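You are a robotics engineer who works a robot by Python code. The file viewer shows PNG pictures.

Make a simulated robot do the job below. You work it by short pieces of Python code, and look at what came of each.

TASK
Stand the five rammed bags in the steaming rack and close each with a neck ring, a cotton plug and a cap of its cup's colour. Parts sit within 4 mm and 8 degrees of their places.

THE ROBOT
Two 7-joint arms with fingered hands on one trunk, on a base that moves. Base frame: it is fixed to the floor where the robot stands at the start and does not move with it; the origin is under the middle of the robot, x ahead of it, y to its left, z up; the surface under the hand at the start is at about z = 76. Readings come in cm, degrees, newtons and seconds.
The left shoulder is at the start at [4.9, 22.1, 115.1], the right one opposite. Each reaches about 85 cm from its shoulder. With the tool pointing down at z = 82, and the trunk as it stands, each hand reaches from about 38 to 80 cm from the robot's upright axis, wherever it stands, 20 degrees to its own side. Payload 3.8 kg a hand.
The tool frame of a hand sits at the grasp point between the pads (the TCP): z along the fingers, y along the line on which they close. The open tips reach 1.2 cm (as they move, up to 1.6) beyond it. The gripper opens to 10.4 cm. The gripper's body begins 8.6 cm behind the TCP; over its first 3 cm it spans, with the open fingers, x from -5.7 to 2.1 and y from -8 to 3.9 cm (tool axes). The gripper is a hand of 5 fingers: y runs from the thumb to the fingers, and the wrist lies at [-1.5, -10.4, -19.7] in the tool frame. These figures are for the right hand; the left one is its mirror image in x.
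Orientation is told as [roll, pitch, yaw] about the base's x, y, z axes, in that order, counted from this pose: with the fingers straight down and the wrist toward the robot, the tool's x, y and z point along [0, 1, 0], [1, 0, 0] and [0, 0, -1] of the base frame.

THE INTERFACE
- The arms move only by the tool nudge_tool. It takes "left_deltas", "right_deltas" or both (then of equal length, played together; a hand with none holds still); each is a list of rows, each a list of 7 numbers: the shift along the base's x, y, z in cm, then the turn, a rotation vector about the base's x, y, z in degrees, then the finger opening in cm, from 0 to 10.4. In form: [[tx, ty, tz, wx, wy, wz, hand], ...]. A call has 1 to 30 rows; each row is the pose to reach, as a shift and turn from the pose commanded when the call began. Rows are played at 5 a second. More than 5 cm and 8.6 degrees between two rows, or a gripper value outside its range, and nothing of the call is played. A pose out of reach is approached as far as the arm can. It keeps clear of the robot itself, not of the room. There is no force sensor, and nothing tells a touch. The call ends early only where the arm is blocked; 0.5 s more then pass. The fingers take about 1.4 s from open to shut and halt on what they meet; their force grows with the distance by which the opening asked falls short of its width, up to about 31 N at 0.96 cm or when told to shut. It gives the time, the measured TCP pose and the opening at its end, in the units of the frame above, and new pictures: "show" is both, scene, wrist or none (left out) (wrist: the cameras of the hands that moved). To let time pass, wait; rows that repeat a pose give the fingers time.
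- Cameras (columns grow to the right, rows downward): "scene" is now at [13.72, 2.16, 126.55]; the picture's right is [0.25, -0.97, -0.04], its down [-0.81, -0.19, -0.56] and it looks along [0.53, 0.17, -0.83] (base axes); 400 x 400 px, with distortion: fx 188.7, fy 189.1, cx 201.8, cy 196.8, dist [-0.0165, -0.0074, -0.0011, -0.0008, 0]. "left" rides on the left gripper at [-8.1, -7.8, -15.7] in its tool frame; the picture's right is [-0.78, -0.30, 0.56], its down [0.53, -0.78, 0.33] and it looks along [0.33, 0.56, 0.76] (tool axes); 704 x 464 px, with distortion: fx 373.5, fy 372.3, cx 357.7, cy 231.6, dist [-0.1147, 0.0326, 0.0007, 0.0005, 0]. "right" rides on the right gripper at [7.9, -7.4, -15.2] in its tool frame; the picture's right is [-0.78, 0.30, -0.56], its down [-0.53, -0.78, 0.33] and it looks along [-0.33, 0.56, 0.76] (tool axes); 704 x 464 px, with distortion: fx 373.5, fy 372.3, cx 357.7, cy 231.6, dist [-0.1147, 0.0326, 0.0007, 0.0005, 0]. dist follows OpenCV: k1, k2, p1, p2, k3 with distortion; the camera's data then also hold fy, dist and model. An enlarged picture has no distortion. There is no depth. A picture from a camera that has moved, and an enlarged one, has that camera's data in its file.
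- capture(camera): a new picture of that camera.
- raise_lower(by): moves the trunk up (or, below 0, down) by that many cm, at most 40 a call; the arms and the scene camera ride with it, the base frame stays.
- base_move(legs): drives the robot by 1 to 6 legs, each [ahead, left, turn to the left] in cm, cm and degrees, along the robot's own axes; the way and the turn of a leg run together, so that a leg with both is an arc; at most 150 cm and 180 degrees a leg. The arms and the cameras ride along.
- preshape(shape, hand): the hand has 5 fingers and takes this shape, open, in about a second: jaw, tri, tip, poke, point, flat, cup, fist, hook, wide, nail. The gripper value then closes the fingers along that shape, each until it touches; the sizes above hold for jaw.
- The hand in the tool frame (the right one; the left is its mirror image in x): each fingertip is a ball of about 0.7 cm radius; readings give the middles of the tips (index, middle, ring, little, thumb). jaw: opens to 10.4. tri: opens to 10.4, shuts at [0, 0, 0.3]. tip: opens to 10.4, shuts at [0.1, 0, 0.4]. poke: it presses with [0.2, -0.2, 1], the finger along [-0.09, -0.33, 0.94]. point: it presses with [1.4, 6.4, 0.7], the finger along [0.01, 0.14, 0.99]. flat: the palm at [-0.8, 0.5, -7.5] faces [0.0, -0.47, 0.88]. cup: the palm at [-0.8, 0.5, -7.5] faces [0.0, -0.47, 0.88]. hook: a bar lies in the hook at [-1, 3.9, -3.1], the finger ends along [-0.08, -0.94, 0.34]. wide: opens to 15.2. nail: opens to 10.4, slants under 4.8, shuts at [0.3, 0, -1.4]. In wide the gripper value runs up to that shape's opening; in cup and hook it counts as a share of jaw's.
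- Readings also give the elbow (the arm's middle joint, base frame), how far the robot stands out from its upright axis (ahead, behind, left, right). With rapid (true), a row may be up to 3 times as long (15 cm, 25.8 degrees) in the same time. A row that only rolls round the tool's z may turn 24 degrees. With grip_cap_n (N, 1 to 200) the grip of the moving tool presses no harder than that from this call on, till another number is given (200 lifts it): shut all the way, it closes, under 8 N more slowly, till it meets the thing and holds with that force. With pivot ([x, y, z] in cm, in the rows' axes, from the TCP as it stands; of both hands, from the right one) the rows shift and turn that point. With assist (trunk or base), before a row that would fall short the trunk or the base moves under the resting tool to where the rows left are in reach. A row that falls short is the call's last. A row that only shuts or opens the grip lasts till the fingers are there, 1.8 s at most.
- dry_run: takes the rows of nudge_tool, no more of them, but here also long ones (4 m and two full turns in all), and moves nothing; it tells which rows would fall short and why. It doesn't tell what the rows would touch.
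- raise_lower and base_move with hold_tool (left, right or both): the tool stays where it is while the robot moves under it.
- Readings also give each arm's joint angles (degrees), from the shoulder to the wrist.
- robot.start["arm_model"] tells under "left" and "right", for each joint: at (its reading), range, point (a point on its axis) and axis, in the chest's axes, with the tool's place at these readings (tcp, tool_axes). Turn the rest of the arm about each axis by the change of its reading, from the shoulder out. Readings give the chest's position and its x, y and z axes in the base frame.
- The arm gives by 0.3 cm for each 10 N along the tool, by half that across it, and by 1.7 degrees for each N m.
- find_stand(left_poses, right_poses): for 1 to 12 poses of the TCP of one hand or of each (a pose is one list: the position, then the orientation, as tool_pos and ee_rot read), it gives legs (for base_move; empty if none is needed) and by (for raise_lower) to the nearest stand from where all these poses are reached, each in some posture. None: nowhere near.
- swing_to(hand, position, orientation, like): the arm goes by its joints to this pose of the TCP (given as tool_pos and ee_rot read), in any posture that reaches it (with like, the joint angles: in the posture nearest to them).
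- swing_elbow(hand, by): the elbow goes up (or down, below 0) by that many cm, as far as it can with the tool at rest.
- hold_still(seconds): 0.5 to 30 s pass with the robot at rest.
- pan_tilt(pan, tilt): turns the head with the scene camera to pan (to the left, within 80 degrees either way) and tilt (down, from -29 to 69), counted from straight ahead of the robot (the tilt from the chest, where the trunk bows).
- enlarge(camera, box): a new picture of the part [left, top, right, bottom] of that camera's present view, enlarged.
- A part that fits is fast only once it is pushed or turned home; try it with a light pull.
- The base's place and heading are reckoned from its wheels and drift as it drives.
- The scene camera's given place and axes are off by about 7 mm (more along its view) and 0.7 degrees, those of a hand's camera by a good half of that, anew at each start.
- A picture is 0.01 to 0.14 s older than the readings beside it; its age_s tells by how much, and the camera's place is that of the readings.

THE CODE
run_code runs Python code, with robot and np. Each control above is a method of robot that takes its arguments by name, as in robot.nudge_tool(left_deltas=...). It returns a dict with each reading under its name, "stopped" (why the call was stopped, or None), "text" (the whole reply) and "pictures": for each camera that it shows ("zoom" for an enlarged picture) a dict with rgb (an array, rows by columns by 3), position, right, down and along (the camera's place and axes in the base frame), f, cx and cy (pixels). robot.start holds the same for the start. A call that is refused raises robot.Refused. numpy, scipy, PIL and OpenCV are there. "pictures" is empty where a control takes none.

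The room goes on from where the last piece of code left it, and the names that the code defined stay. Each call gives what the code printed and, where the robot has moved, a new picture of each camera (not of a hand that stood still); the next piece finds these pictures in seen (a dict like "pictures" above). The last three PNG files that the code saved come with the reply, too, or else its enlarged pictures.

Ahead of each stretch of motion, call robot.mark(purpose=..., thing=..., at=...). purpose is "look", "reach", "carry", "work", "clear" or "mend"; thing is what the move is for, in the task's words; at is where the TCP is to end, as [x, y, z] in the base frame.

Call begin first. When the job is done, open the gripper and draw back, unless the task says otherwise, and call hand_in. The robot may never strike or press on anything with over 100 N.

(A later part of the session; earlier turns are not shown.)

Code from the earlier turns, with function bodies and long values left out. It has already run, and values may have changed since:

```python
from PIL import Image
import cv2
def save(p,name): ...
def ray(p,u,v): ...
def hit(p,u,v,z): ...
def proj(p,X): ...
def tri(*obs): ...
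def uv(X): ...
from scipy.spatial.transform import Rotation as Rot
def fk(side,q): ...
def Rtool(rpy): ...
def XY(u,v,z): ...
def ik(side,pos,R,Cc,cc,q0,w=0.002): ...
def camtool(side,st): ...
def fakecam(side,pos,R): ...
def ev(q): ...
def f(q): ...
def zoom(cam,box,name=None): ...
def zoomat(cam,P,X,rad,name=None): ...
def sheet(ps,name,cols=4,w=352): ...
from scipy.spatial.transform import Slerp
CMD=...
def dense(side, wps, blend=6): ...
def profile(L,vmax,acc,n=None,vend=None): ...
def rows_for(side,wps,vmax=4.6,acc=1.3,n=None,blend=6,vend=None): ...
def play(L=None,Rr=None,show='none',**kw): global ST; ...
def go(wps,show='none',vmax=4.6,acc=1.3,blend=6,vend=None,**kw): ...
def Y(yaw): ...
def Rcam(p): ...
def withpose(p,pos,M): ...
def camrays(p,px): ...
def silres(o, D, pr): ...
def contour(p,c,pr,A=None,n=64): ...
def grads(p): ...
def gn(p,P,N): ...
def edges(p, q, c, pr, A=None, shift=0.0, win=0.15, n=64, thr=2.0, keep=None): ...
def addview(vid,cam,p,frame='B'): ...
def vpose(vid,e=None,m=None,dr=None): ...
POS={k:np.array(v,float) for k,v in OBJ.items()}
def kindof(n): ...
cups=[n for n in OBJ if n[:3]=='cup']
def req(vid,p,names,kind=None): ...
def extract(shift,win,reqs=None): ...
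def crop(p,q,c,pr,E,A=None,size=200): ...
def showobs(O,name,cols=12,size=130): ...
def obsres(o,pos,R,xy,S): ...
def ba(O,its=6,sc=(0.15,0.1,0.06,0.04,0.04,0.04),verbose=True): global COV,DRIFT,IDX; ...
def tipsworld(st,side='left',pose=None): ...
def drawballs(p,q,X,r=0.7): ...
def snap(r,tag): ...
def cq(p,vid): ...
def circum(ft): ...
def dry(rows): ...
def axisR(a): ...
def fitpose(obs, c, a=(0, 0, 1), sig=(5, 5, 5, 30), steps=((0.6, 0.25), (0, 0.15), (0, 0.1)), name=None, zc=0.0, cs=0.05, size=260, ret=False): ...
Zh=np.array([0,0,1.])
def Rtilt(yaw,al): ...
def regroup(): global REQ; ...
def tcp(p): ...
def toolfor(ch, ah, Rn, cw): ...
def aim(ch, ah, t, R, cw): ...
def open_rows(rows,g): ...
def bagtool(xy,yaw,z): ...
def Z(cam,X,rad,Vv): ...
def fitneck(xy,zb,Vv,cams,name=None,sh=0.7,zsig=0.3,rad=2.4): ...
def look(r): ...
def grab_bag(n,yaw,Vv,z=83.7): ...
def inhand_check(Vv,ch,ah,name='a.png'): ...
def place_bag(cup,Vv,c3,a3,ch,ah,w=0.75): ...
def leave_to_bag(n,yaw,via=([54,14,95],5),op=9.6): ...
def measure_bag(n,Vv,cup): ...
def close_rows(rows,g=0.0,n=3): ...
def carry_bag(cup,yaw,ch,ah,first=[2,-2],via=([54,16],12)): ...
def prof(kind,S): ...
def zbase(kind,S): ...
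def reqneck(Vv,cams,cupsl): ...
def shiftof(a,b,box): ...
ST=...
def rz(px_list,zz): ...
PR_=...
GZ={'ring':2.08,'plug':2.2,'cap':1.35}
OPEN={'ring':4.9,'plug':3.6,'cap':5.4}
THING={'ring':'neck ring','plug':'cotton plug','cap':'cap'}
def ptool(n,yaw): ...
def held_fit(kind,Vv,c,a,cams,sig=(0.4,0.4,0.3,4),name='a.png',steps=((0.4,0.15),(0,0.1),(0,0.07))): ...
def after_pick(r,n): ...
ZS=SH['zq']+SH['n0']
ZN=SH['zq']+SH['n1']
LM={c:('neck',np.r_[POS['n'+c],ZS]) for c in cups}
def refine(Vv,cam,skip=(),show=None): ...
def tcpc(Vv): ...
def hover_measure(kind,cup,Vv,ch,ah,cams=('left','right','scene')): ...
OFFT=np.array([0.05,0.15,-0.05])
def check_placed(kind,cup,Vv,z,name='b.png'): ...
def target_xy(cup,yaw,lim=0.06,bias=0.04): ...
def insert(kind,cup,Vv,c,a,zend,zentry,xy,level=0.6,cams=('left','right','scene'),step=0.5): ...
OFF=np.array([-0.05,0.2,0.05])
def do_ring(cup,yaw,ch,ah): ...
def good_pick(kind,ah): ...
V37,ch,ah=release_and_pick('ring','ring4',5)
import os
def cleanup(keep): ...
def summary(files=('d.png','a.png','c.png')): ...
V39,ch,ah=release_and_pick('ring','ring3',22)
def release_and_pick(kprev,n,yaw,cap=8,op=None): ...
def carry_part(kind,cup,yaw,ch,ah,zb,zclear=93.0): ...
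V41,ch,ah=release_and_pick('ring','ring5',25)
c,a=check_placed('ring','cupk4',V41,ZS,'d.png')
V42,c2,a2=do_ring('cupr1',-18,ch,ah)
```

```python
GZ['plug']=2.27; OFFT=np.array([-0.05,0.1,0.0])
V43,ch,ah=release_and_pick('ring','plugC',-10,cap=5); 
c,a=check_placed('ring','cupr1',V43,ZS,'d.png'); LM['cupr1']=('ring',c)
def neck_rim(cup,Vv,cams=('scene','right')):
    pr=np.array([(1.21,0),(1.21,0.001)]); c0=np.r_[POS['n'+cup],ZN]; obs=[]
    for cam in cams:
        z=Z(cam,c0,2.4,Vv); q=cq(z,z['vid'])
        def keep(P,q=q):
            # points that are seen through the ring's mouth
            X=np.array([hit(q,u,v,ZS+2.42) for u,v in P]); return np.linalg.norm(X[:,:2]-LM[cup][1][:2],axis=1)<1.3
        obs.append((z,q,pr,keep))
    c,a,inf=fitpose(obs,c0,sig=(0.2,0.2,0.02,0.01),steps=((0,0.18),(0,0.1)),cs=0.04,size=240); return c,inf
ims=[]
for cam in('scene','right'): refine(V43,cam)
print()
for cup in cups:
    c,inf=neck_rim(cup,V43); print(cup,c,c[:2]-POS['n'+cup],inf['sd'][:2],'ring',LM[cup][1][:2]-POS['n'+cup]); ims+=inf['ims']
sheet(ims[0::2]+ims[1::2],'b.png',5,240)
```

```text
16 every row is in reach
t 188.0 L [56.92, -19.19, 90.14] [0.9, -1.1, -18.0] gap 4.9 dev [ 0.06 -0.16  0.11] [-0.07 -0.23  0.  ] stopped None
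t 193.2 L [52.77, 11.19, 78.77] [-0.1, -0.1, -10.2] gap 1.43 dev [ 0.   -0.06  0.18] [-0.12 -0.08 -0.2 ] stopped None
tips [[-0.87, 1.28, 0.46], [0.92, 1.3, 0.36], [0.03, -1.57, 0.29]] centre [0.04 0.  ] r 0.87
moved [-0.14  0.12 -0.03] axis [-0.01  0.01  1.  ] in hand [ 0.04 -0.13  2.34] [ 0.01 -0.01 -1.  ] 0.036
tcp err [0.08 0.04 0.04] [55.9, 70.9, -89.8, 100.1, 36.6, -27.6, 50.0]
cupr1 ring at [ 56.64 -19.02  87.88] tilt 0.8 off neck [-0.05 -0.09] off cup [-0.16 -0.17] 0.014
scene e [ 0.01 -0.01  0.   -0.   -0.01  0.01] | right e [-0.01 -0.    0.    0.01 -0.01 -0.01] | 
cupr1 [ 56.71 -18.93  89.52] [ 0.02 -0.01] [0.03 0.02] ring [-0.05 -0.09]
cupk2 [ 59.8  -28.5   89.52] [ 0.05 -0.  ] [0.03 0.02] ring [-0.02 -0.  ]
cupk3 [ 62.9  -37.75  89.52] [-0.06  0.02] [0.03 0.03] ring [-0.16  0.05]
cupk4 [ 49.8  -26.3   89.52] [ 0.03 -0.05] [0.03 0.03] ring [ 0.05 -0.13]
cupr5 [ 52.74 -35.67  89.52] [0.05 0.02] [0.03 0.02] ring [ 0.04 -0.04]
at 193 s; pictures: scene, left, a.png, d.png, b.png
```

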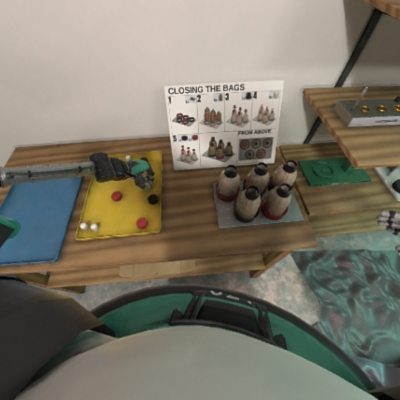

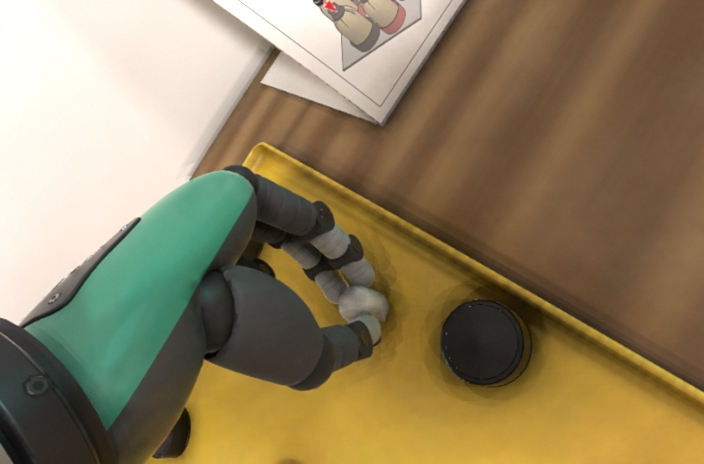

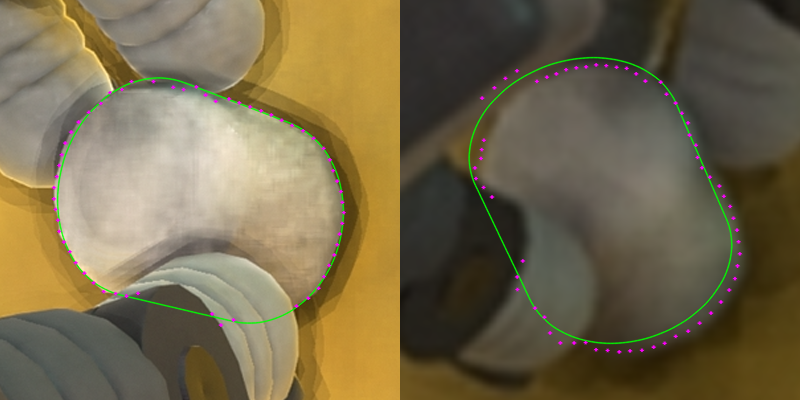

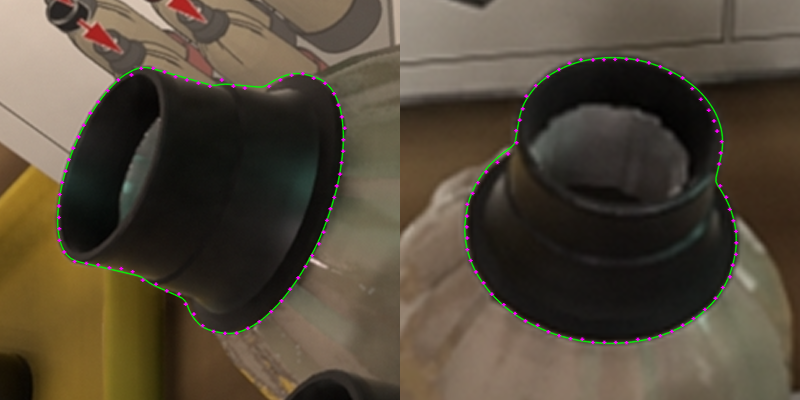

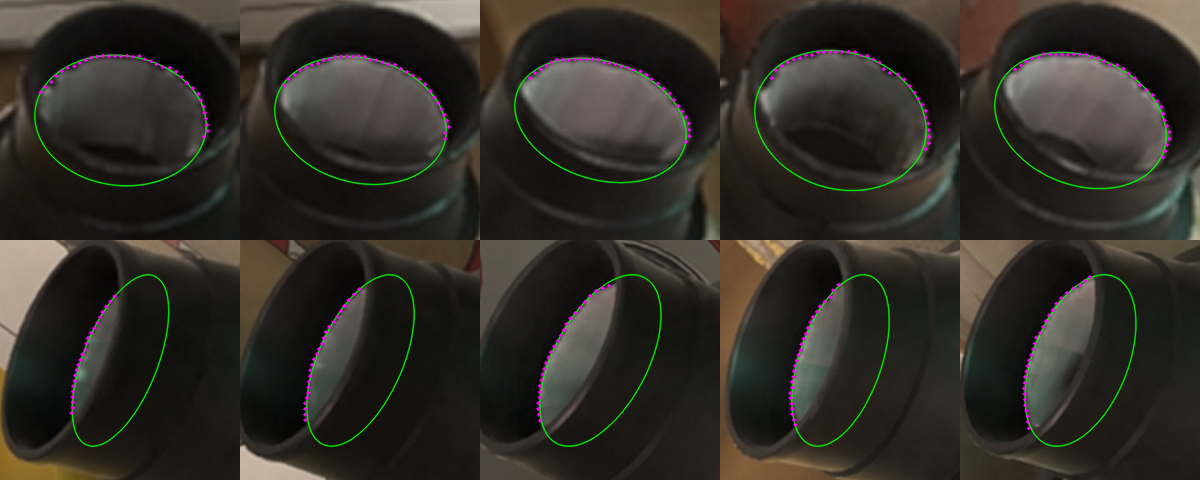

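```python
NXY={}
for cup in cups:
    c,inf=neck_rim(cup,V43); NXY[cup]=(c[:2]+POS['n'+cup])/2
ZR=ZS+2.42
V44=carry_part('plug','cupk3',-25,ch,ah,ZR+0.35,zclear=92.6)
c,a,inf=hover_measure('plug','cupk3',V44,ch,ah); print(c[:2]-NXY['cupk3'])
```

```text
18 every row is in reach
t 197.2 L [63.03, -37.74, 93.19] [0.5, 0.2, -24.8] gap 1.36 dev [ 0.17 -0.11  0.16] [ 0.03 -0.32  0.2 ] stopped None
[[-0.93, 1.24, 0.38], [0.81, 1.28, 0.4], [0.04, -1.51, 0.34]] [76.4, -5.6, -85.7, 57.4, 46.9, -58.4, 45.9]
right e [-0.01 -0.   -0.    0.02 -0.01 -0.02] | scene e [-0.   -0.   -0.   -0.   -0.01 -0.01] | 
pred [ 62.91 -37.72  90.79] fit [ 62.93 -37.66  90.69] axis [0.03 0.01 1.  ] target [ 62.8  -37.71  87.88] off [0.13 0.05 2.8 ] in hand [ 0.09 -0.14  2.45] [ 0.03  0.02 -1.  ] 0.036 [0.02 0.02 0.02 1.4  1.96]
[-0.    0.09]
at 197 s; pictures: scene, left, b.png, a.png
```

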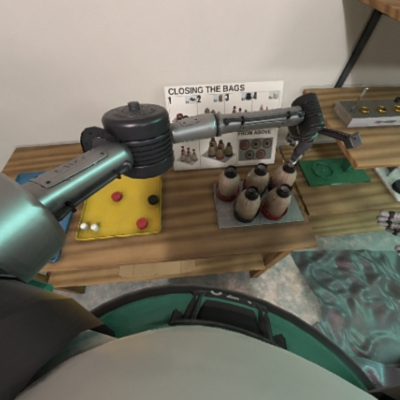

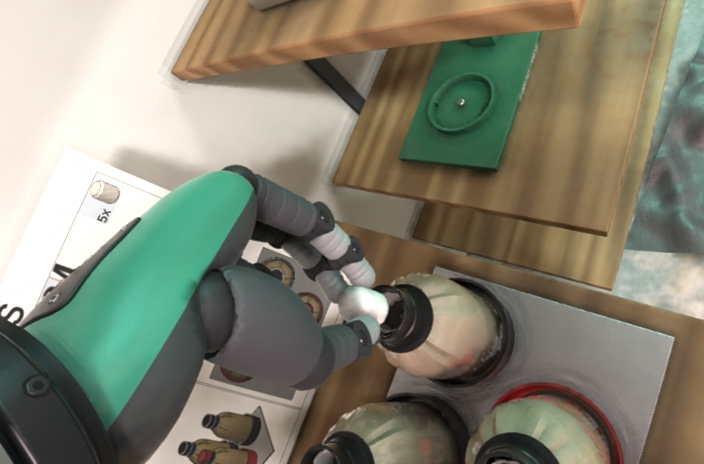

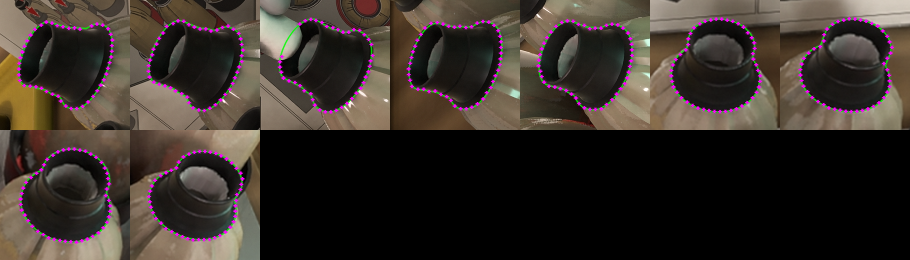

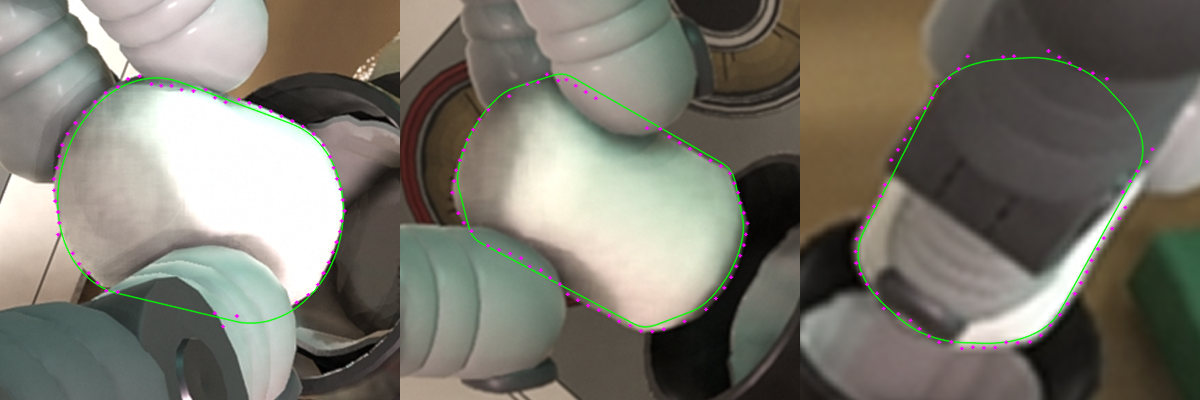

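```python
t,R=tcp(V44['left']); dz=-(t[2]-91.45)
V45,c2,a2=insert('plug','cupk3',V44,c,a,c[2]+dz,ZR+0.0,NXY['cupk3'],level=0.3,step=0.45)
```

```text
t 198.3 L [63.01, -37.94, 91.59] [0.7, -0.4, -25.2] gap 1.36 dev [ 0.16 -0.21  0.25] [-0.28 -0.48 -0.2 ] stopped None
[[-0.93, 1.24, 0.38], [0.72, 1.12, 0.2], [0.04, -1.51, 0.34]]
pred [ 62.98 -37.92  89.05] fit [ 62.99 -38.    89.14] axis [0.   0.02 1.  ] off aim [ 0.06 -0.24] off below [ 0.19 -0.29  1.26] slip [-0.06  0.05 -0.09] 0.026
at 198 s; pictures: scene, left, c.png
```

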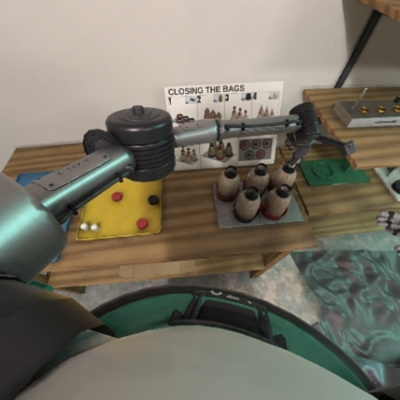

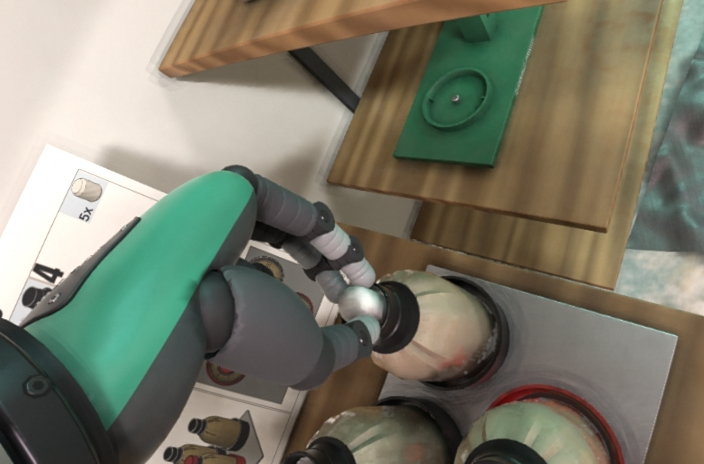

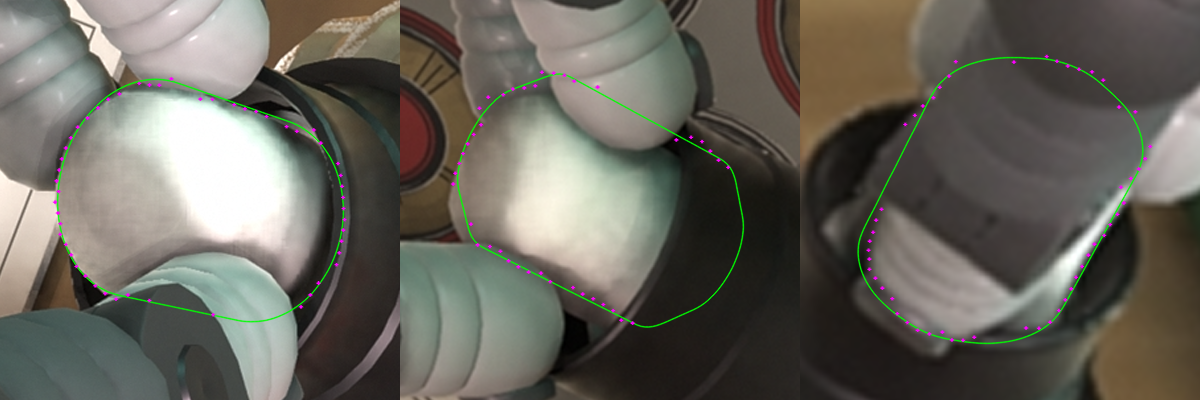

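```python
robot.mark(purpose='carry',thing='cotton plug',at=(CMD['left'][0]+[-0.05,0.2,0]).tolist())
r=play([[-0.05,0.2,0,0,0,0,0]],show='both'); V46=look(r)
c2,a2,inf=held_fit('plug',V46,c2+[-0.05,0.2,0],a2,('left','right','scene'),sig=(0.3,0.3,0.2,3),steps=((0.2,0.12),(0,0.1),(0,0.07)),name='a.png'); print(c2,a2,c2[:2]-NXY['cupk3'])
if np.linalg.norm(c2[:2]-NXY['cupk3'])<0.15:
    robot.mark(purpose='clear',thing='cotton plug',at=CMD['left'][0].tolist())
    r=play([[0,0,0,0,0,0,3.0]],show='both'); V47=look(r)
    sheet([Z(cam,np.r_[NXY['cupk3'],90],3,V47) for cam in('left','right','scene')],'b.png',3,500)
```

```text
t 198.8 L [62.72, -37.75, 91.55] [0.8, -0.6, -25.4] gap 1.37 dev [-0.08 -0.22  0.21] [-0.28 -0.7  -0.4 ] stopped None
[ 62.95 -37.87  89.11] [-0.02  0.04  1.  ] [ 0.02 -0.12]
t 200.5 L [62.81, -37.66, 91.56] [0.9, -0.5, -25.2] gap 3.32 dev [ 0.01 -0.13  0.22] [-0.14 -0.65 -0.2 ] stopped None
at 201 s; pictures: scene, left, a.png, b.png
```

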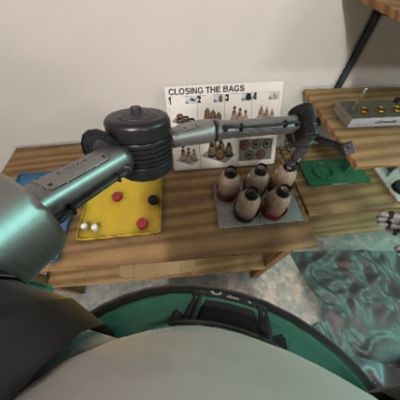

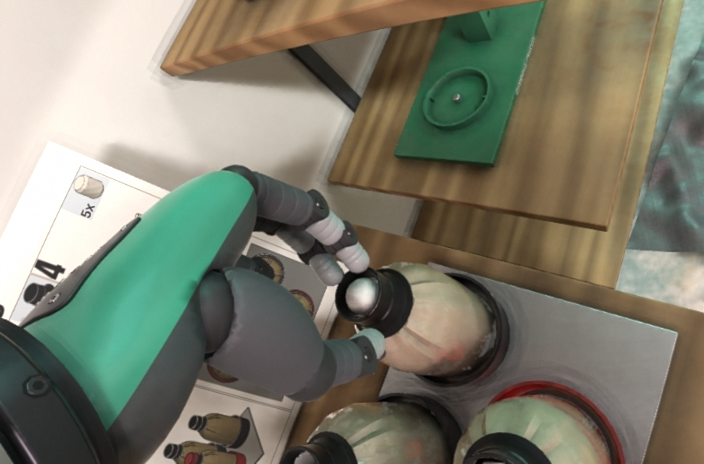

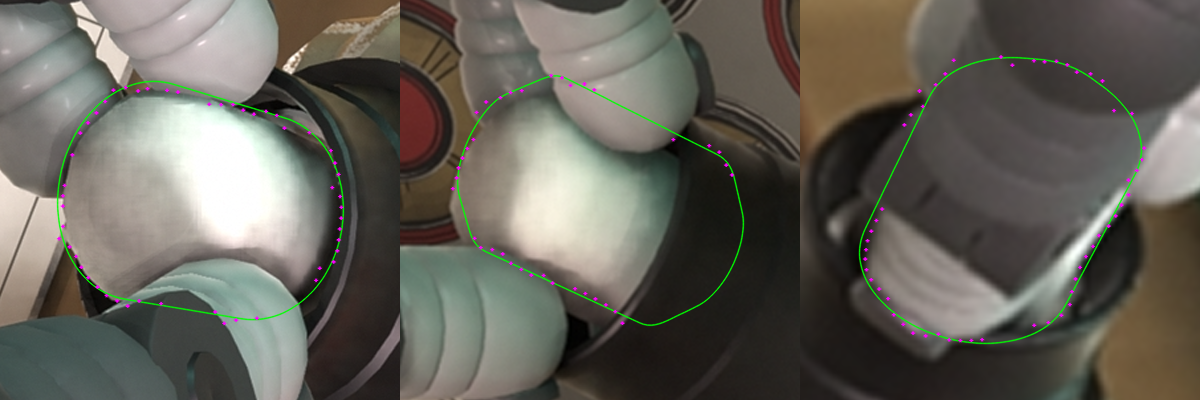

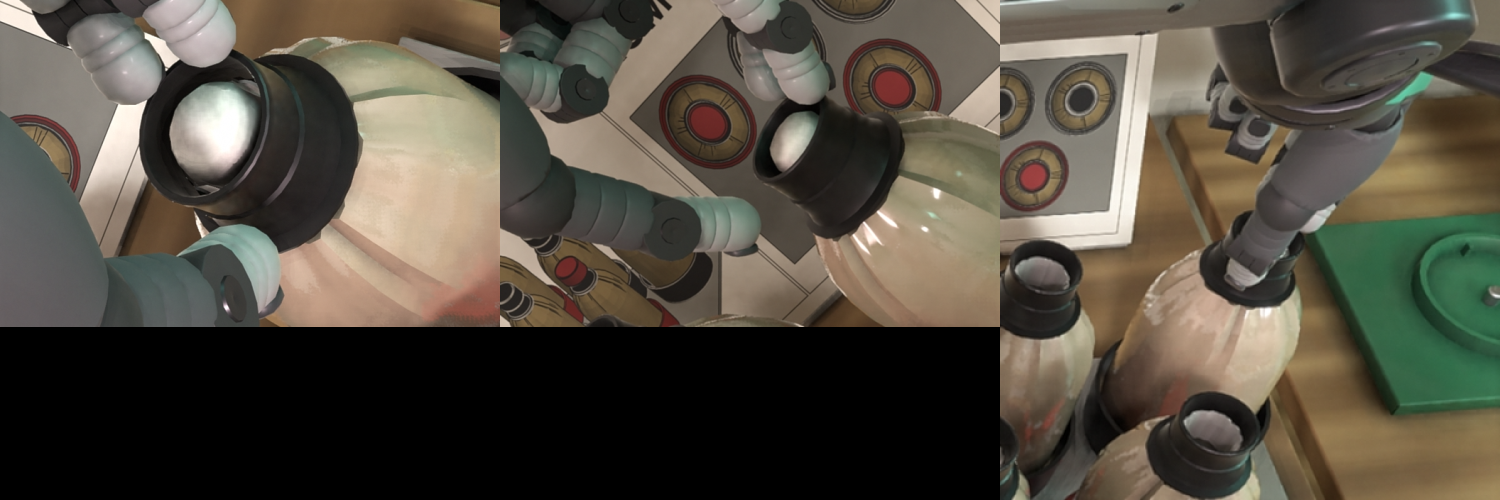

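```python
OPEN['plug']=3.6
def leave_and_pick(n,yaw,cap,op=None):
    kind=kindof(n); p0=CMD['left'][0].copy(); R0_=CMD['left'][1]; op0=CMD['left'][2]; op=op or OPEN[kind]
    tg=ptool(n,yaw); cm=tg+OFFT; zt_=max(p0[2]+2.8,94.2)
    d=cm[:2]-p0[:2]; L_=np.linalg.norm(d); d/=L_; s1=np.clip((-7-p0[1])/d[1],5,L_-10)
    Rm=Slerp([0,1],Rot.from_matrix([R0_,Y(yaw)]))([s1/L_])[0].as_matrix(); m=p0[:2]+d*s1; m[0]=max(m[0],50)
    rows=rows_for('left',[(np.r_[p0[:2],zt_],R0_,op0,1.6),(np.r_[m,zt_],Rm,op,12),(cm+[0,0,7],Y(yaw),op,3.5),(cm,Y(yaw),op)],vmax=4.6,acc=1.0,vend=0.35)
    rows=close_rows(rows,n=2)
    if not dry(rows): raise RuntimeError
    robot.mark(purpose='reach',thing=THING[kind],at=tg.tolist())
    r=play(rows,show='both',grip_cap_n=cap); Vn,ch,ah=after_pick(r,n); print('tcp err',tcp(Vn['left'])[0]-tg,r['left_joint angles'])
    return Vn,ch,ah
def check_plug(cup,Vv,name='d.png'):
    c0=np.r_[NXY[cup],ZS]; obs=[]
    for cam in('scene','right'):
        z=Z(cam,c0+[0,0,2],2.4,Vv); q=cq(z,z['vid'])
        def keep(P,q=q):
            X=np.array([hit(q,u,v,ZR) for u,v in P]); return np.linalg.norm(X[:,:2]-LM[cup][1][:2],axis=1)<1.3
        obs.append((z,q,PR_['plug'],keep))
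    c,a,inf=fitpose(obs,c0,sig=(0.12,0.12,0.5,0.01),steps=((0,0.35),(0,0.15),(0,0.1)),cs=0.05,size=400,name=name)
    print(cup,'plug foot',c,'off neck',c[:2]-NXY[cup],'z',round(c[2]-ZS,2),inf['sd'][:3]); return c
def do_plug(cup,yaw,ch,ah):
    Vh=carry_part('plug',cup,yaw,ch,ah,ZR+0.3,zclear=92.6)
    c,a,inf=hover_measure('plug',cup,Vh,ch,ah)
    assert inf['med']<0.055 and np.linalg.norm(c[:2]-NXY[cup])<0.6 and a[2]>0.994
    t,R=tcp(Vh['left']); zt_=np.array(ST['left_fingertips'])[[0,1,4],2].max()
    dz=(ZR+0.72+zt_)-t[2]
    Vn,c2,a2=insert('plug',cup,Vh,c,a,c[2]+dz,min(ZR,c[2]-0.1),NXY[cup]+[0.02,0.1],level=0.3,step=0.45); print('off neck',c2[:2]-NXY[cup]); return Vn,c2,a2
def drop_plug(cup):
    robot.mark(purpose='clear',thing='cotton plug',at=CMD['left'][0].tolist())
    r=play([[0,0,0,0,0,0,3.0]],show='both'); Vv=look(r)
    sheet([Z(cam,np.r_[NXY[cup],90],2.6,Vv) for cam in('left','right')],'f.png',2,500); return Vv
OFF=np.array([-0.08,0.15,-0.05])
V48,ch,ah=leave_and_pick('plugB',20,5); good_pick('plug',ah); check_plug('cupk3',V48)
V49,c2,a2=do_plug('cupr5',-30,ch,ah); summary()
if np.linalg.norm(c2[:2]-NXY['cupr5'])<0.16: V50=drop_plug('cupr5')
```

```text
23 every row is in reach
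t 206.9 L [64.31, 24.26, 78.5] [-0.1, -0.2, 19.9] gap 1.3 dev [ 0.09 -0.19 -0.09] [-0.03 -0.22 -0.1 ] stopped None
tips [[-0.89, 1.22, 0.37], [0.89, 1.25, 0.42], [0.01, -1.61, 0.25]] centre [ 0.02 -0.05] r 0.86
moved [-0.18 -0.24 -0.02] axis [0.   0.01 1.  ] in hand [ 0.09 -0.12  2.1 ] [ 0.    0.01 -1.  ] 0.026
tcp err [ 0.06 -0.25 -0.19] [61.0, 55.4, -86.0, 63.4, 51.0, -32.3, 51.7]
cupk3 plug foot [ 62.75 -37.68  87.88] off neck [-0.18  0.08] z 0.01 [0.03 0.02 0.02]
20 every row is in reach
t 211.3 L [52.71, -35.85, 92.54] [0.3, -0.6, -30.1] gap 1.17 dev [ 0.02 -0.12 -0.1 ] [-0.05 -0.22 -0.1 ] stopped None
[[-0.89, 1.22, 0.37], [0.85, 1.21, 0.46], [0.01, -1.61, 0.25]] [73.6, 8.5, -89.3, 89.9, 39.3, -65.8, 58.7]
left e [ 0.03 -0.02  0.    0.03  0.03  0.  ] | right e [-0.02 -0.    0.    0.01  0.   -0.02] | scene e [-0.01 -0.   -0.01  0.   -0.02 -0.01] | 
pred [ 52.78 -35.76  90.39] fit [ 52.78 -35.81  90.22] axis [0.03 0.03 1.  ] target [ 52.73 -35.74  87.9 ] off [ 0.05 -0.07  2.31] in hand [ 0.04 -0.1   2.28] [ 0.05  0.02 -1.  ] 0.034 [0.02 0.02 0.02 1.57 2.18]
t 212.7 L [52.67, -35.68, 91.72] [0.9, -0.8, -30.1] gap 1.17 dev [ 0.04 -0.15  0.11] [-0.19 -0.16 -0.09] stopped None
[[-0.89, 1.22, 0.37], [0.85, 1.21, 0.46], [0.01, -1.61, 0.25]]
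pred [ 52.65 -35.58  89.41] fit [ 52.71 -35.54  89.39] axis [0.01 0.03 1.  ] off aim [-0.03  0.04] off below [-0.02  0.19  1.49] slip [0.06 0.03 0.02] 0.028
off neck [-0.01  0.14]
t 214.2 L [52.66, -35.59, 91.73] [1.1, -0.7, -30.1] gap 2.93 dev [ 0.03 -0.06  0.12] [ 0.03 -0.17 -0.09] stopped None
at 214 s; pictures: scene, left, e.png, f.png
```

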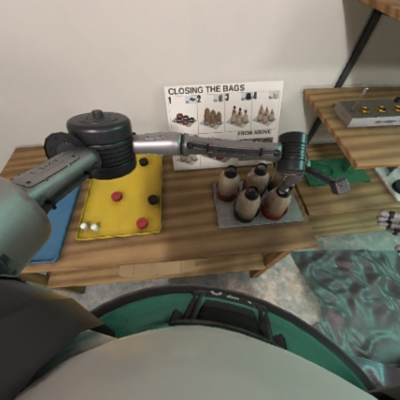

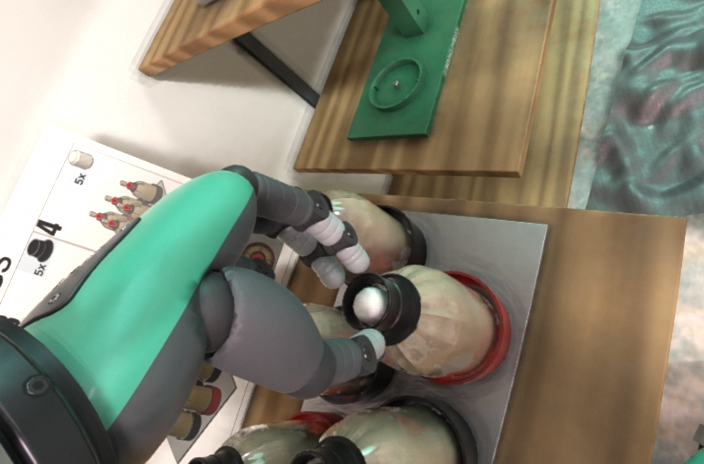

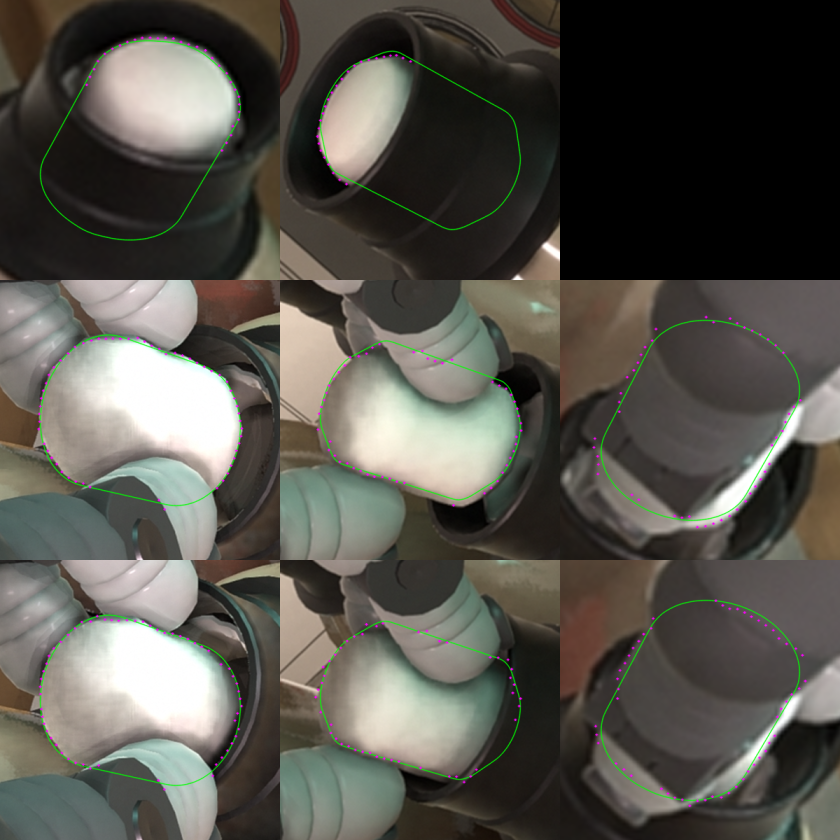

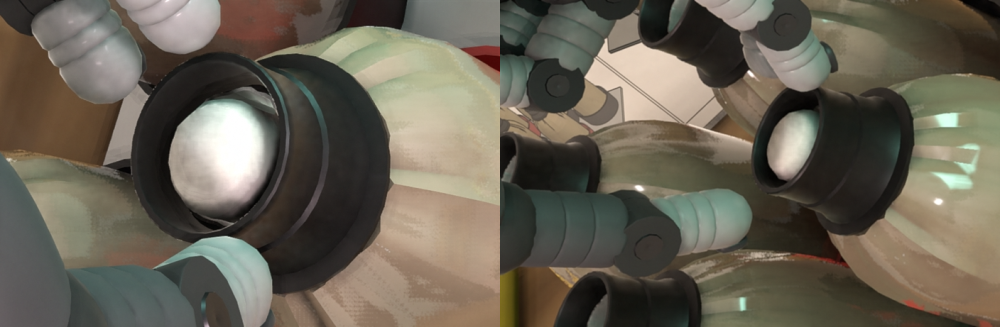

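```python
def do_plug(cup,yaw,ch,ah):
    Vh=carry_part('plug',cup,yaw,ch,ah,ZR+0.45,zclear=92.6)
    c,a,inf=hover_measure('plug',cup,Vh,ch,ah)
    assert inf['med']<0.055 and np.linalg.norm(c[:2]-NXY[cup])<0.6 and a[2]>0.994
    t,R=tcp(Vh['left']); zt_=np.array(ST['left_fingertips'])[[0,1,4],2].max()
    dz=(ZR+0.64+zt_)-t[2]
    Vn,c2,a2=insert('plug',cup,Vh,c,a,c[2]+dz,min(ZR,c[2]-0.1),NXY[cup]+[0.03,0.07],level=0.3,step=0.45); print('off neck',c2[:2]-NXY[cup]); return Vn,c2,a2
GZ['plug']=2.33; OFFT=np.array([-0.05,0.15,0.03])
V51,ch,ah=leave_and_pick('plugA',48,5); good_pick('plug',ah); check_plug('cupr5',V51)
V52,c2,a2=do_plug('cupk2',-22,ch,ah); summary()
if np.linalg.norm(c2[:2]-NXY['cupk2'])<0.16: V53=drop_plug('cupk2')
```

```text
24 every row is in reach
t 220.5 L [61.01, 33.05, 78.66] [0.1, -0.1, 48.2] gap 1.01 dev [ 0.21  0.   -0.02] [0.14 0.01 0.2 ] stopped None
tips [[-0.94, 1.39, 0.48], [0.87, 1.14, 0.47], [-0.01, -1.51, 0.44]] centre [-0.21  0.03] r 0.85
moved [ 0.25 -0.13 -0.04] axis [0.   0.01 1.  ] in hand [-0.03 -0.04  2.31] [ 0.01  0.01 -1.  ] 0.039
tcp err [ 0.32 -0.01 -0.06] [60.3, 57.6, -85.3, 59.8, 44.2, -43.8, 76.8]
cupr5 plug foot [ 52.65 -35.68  87.9 ] off neck [-0.07  0.  ] z 0.03 [0.02 0.02 0.02]
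20 every row is in reach
t 224.9 L [59.74, -28.33, 92.99] [0.4, -0.7, -21.9] gap 1.19 dev [ 0.07  0.01 -0.01] [-0.19  0.    0.1 ] stopped None
[[-0.94, 1.39, 0.48], [0.93, 1.18, 0.41], [-0.03, -1.4, 0.38]] [75.3, 16.2, -87.4, 86.3, 42.2, -63.0, 56.2]
left e [ 0.03 -0.   -0.02  0.02  0.04  0.02] | right e [-0.   -0.   -0.01  0.02 -0.01 -0.01] | scene e [-0.02  0.01 -0.03  0.02  0.01 -0.  ] | 
pred [ 59.75 -28.38  90.61] fit [ 59.7  -28.45  90.55] axis [0. 0. 1.] target [ 59.73 -28.49  87.87] off [-0.03  0.04  2.68] in hand [-0.12 -0.05  2.38] [ 0.01  0.01 -1.  ] 0.022 [0.02 0.02 0.02 1.42 1.86]
t 226.1 L [59.82, -28.47, 91.69] [0.5, -0.9, -22.0] gap 1.17 dev [ 0.05 -0.16  0.21] [-0.22 -0.19  0.  ] stopped None
[[-0.94, 1.39, 0.48], [0.93, 1.18, 0.41], [-0.02, -1.48, 0.27]]
pred [ 59.95 -28.42  89.26] fit [ 59.99 -28.4   89.39] axis [-0.01  0.01  1.  ] off aim [0.18 0.02] off below [0.26 0.09 1.52] slip [ 0.03  0.03 -0.12] 0.031
off neck [0.21 0.09]
at 226 s; pictures: scene, left, e.png
```

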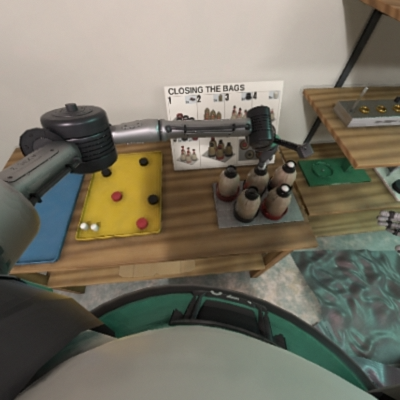

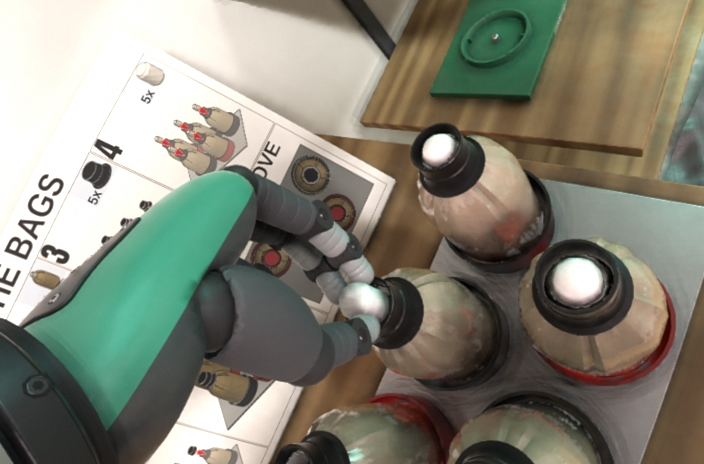

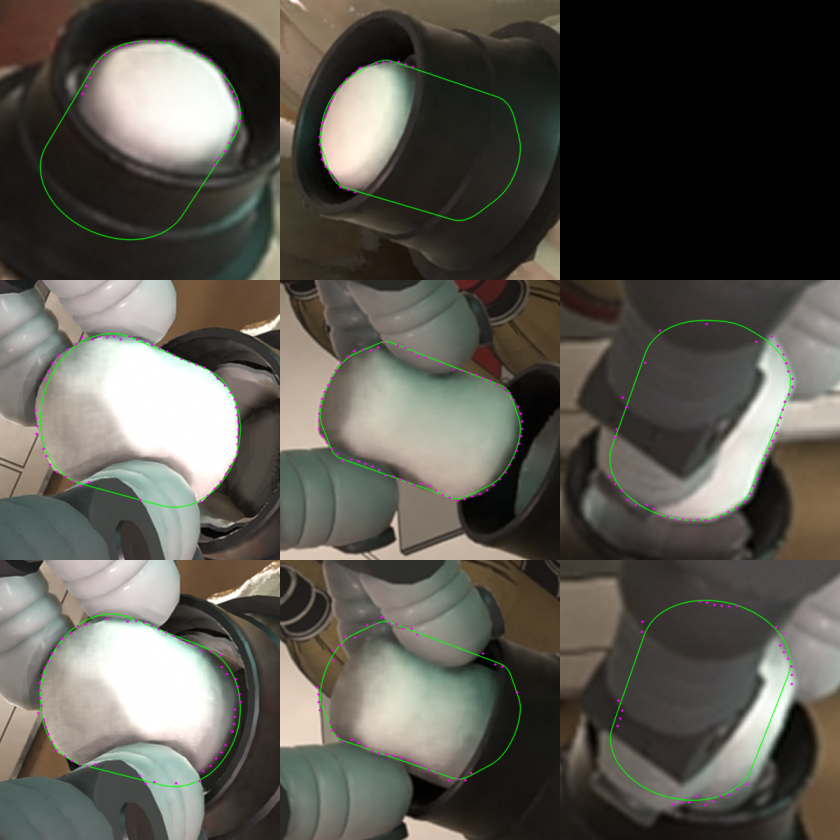

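```python
def plug_in_mouth(cup,Vv,c0,a0,name='c.png'):
    for cam in('left','right'): refine(Vv,cam)
    obs=[]
    for cam in('left','right'):
        z=Z(cam,c0+[0,0,1.3],2.4,Vv); q=cq(z,z['vid']); az=(q['position']-c0)[:2]; az/=np.linalg.norm(az)
        def keep(P,q=q,az=az):
            X=np.array([hit(q,u,v,ZR) for u,v in P])[:,:2]-LM[cup][1][:2]; return (np.linalg.norm(X,axis=1)<1.25)|(X@az<0)
        obs.append((z,q,PR_['plug'],keep))
    c,a,inf=fitpose(obs,c0,a0,sig=(0.2,0.2,0.2,1.0),steps=((0.3,0.15),(0,0.1),(0,0.07)),zc=1.3,cs=0.03,size=400,name=name)
    print('\nplug foot',c,'axis',a,'off neck',c[:2]-NXY[cup],inf['sd'][:3],inf['med']); return c,a
c2,a2=plug_in_mouth('cupk2',V52,np.array([59.9,-28.43,89.26]),Zh)
```

```text
left e [ 0.04  0.02 -0.02 -0.02  0.04  0.  ] | right e [-0.   -0.   -0.    0.03 -0.01 -0.01] | 
plug foot [ 59.85 -28.37  89.25] axis [ 0. -0.  1.] off neck [0.08 0.13] [0.03 0.03 0.03] 0.031
at 226 s; pictures: c.png
```

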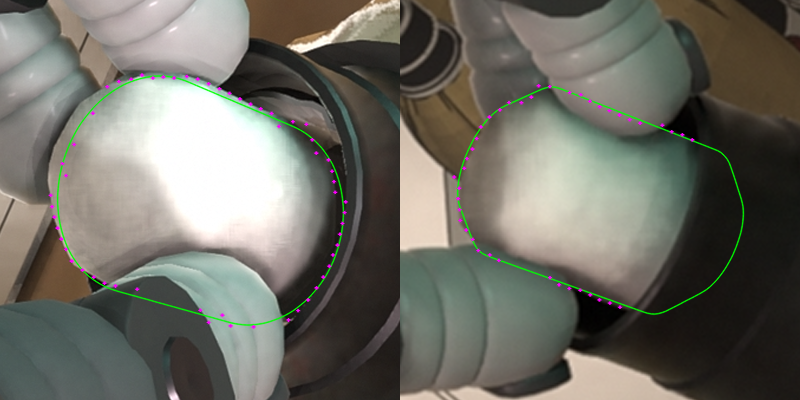

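```python
V53=drop_plug('cupk2')
```

```text
t 227.6 L [59.83, -28.43, 91.4] [0.5, -0.8, -22.0] gap 3.02 dev [ 0.06 -0.12 -0.08] [-0.18 -0.1   0.  ] stopped None
at 228 s; pictures: scene, left, f.png
```

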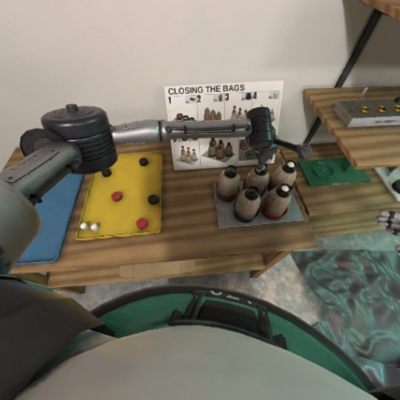

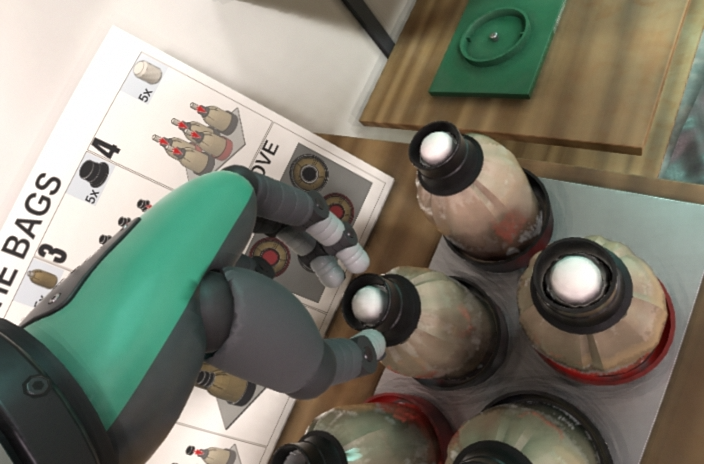

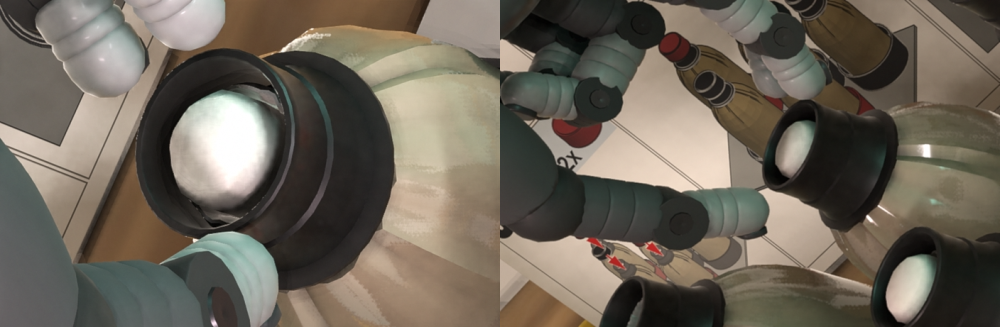

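```python
V54,ch,ah=leave_and_pick('plugE',10,5); good_pick('plug',ah); check_plug('cupk2',V54)
V55,c2,a2=do_plug('cupk4',-25,ch,ah); c2,a2=plug_in_mouth('cupk4',V55,c2,Zh); summary()
if np.linalg.norm(c2[:2]-NXY['cupk4'])<0.17: V56=drop_plug('cupk4')
```

```text
22 every row is in reach
t 233.8 L [32.39, 22.2, 78.77] [0.3, -0.2, 10.0] gap 0.96 dev [-0.08 -0.2   0.09] [ 0.33 -0.14  0.  ] stopped None
tips [[-0.9, 1.27, 0.45], [0.78, 1.45, 0.39], [-0.01, -1.35, 0.39]] centre [0.07 0.14] r 0.79
moved [-0.17 -0.06 -0.03] axis [-0.03 -0.    1.  ] in hand [0.06 0.02 2.32] [ 0.01 -0.02 -1.  ] 0.018
tcp err [-0.08 -0.12 -0.04] [69.8, 104.8, -124.6, 122.1, -10.8, -25.6, 99.4]
cupk2 plug foot [ 59.84 -28.5   87.87] off neck [ 0.06 -0.01] z 0.0 [0.03 0.02 0.02]
19 every row is in reach
t 237.9 L [49.65, -26.36, 93.37] [0.4, 1.6, -25.1] gap 0.96 dev [-0.09 -0.04  0.37] [ 0.16  0.11 -0.11] stopped None
[[-0.9, 1.27, 0.45], [0.78, 1.45, 0.39], [0.02, -1.46, 0.35]] [73.3, 25.7, -88.9, 109.6, 39.1, -71.7, 63.7]
left e [ 0.03 -0.02 -0.01  0.03  0.02  0.01] | right e [-0.    0.01 -0.01  0.01 -0.02 -0.03] | scene e [-0.01  0.01 -0.02  0.01  0.01  0.01] | 
pred [ 49.7  -26.41  90.95] fit [ 49.76 -26.38  90.78] axis [ 0.02 -0.01  1.  ] target [ 49.81 -26.38  87.84] off [-0.05 -0.    2.94] in hand [0.11 0.06 2.49] [ 0. -0. -1.] 0.025 [0.02 0.02 0.02 1.49 1.84]
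t 239.3 L [50.03, -26.42, 91.75] [0.2, 0.2, -25.2] gap 0.94 dev [ 0.26 -0.3   0.64] [-0.38 -0.7  -0.2 ] stopped None
[[-0.91, 1.25, 0.45], [0.82, 1.33, 0.38], [0.04, -1.4, 0.43]]
pred [ 49.99 -26.32  89.14] fit [ 50.14 -26.11  89.22] axis [-0.05 -0.05  1.  ] off aim [0.33 0.09] off below [0.32 0.27 1.37] slip [ 0.25  0.04 -0.08] 0.034
off neck [0.36 0.16]
left e [0.01 0.02 0.   0.   0.01 0.03] | right e [-0.01  0.01 -0.01  0.01 -0.03 -0.02] | 
plug foot [ 50.1  -26.12  89.22] axis [-0. -0.  1.] off neck [0.32 0.15] [0.02 0.03 0.02] 0.027
at 239 s; pictures: scene, left, e.png
```

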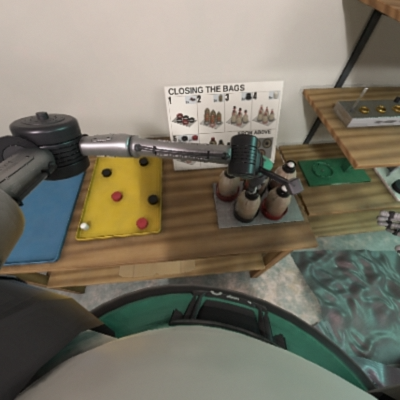

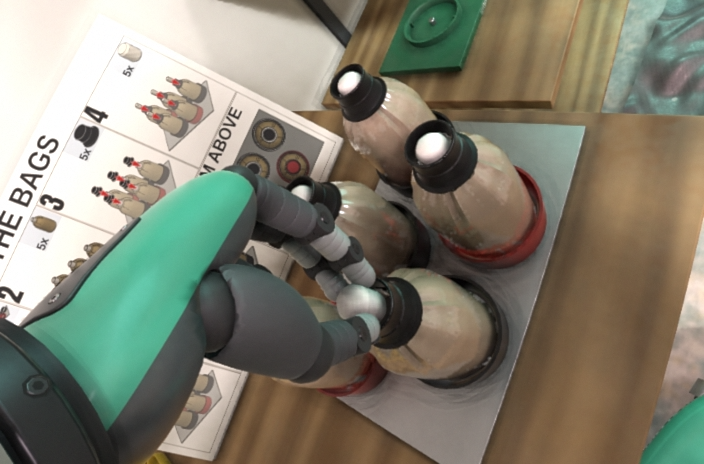

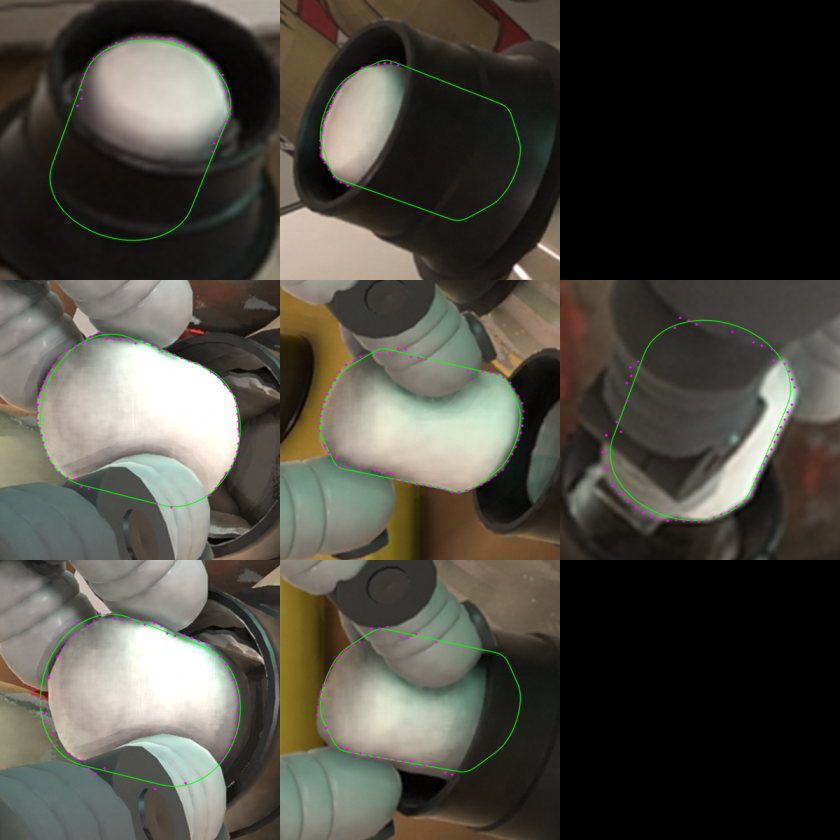

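```python
r_=robot.capture(camera='left'); print(r_['pictures']['left']['position']-V55['left']['position'])
t,R=tcp(V55['left']); print(t,CMD['left'][0],Rot.from_matrix(R@CMD['left'][1].T).as_rotvec(degrees=True),ST['chest position'],ST['left_joint angles'])
c,a,inf=held_fit('ring',V55,LM['cupk4'][1],Zh,('left','right','scene'),sig=(0.3,0.3,0.1,2),name='a.png',steps=((0.3,0.12),(0,0.1),(0,0.07))); print(c-LM['cupk4'][1],a)
sheet([Z(cam,np.r_[NXY['cupk4'],90],2.6,V55) for cam in('left','right')],'b.png',2,704)
```

```text
[0. 0. 0.]
[ 49.89 -26.4   91.63] [ 49.77 -26.12  91.11] [-0.46 -0.66 -0.22] [5.01, -21.07, 124.45] [71.3, 26.3, -89.8, 109.1, 35.7, -69.4, 64.5]
[-0.04 -0.02  0.04] [-0.  0.  1.]
at 239 s; pictures: a.png, b.png
```

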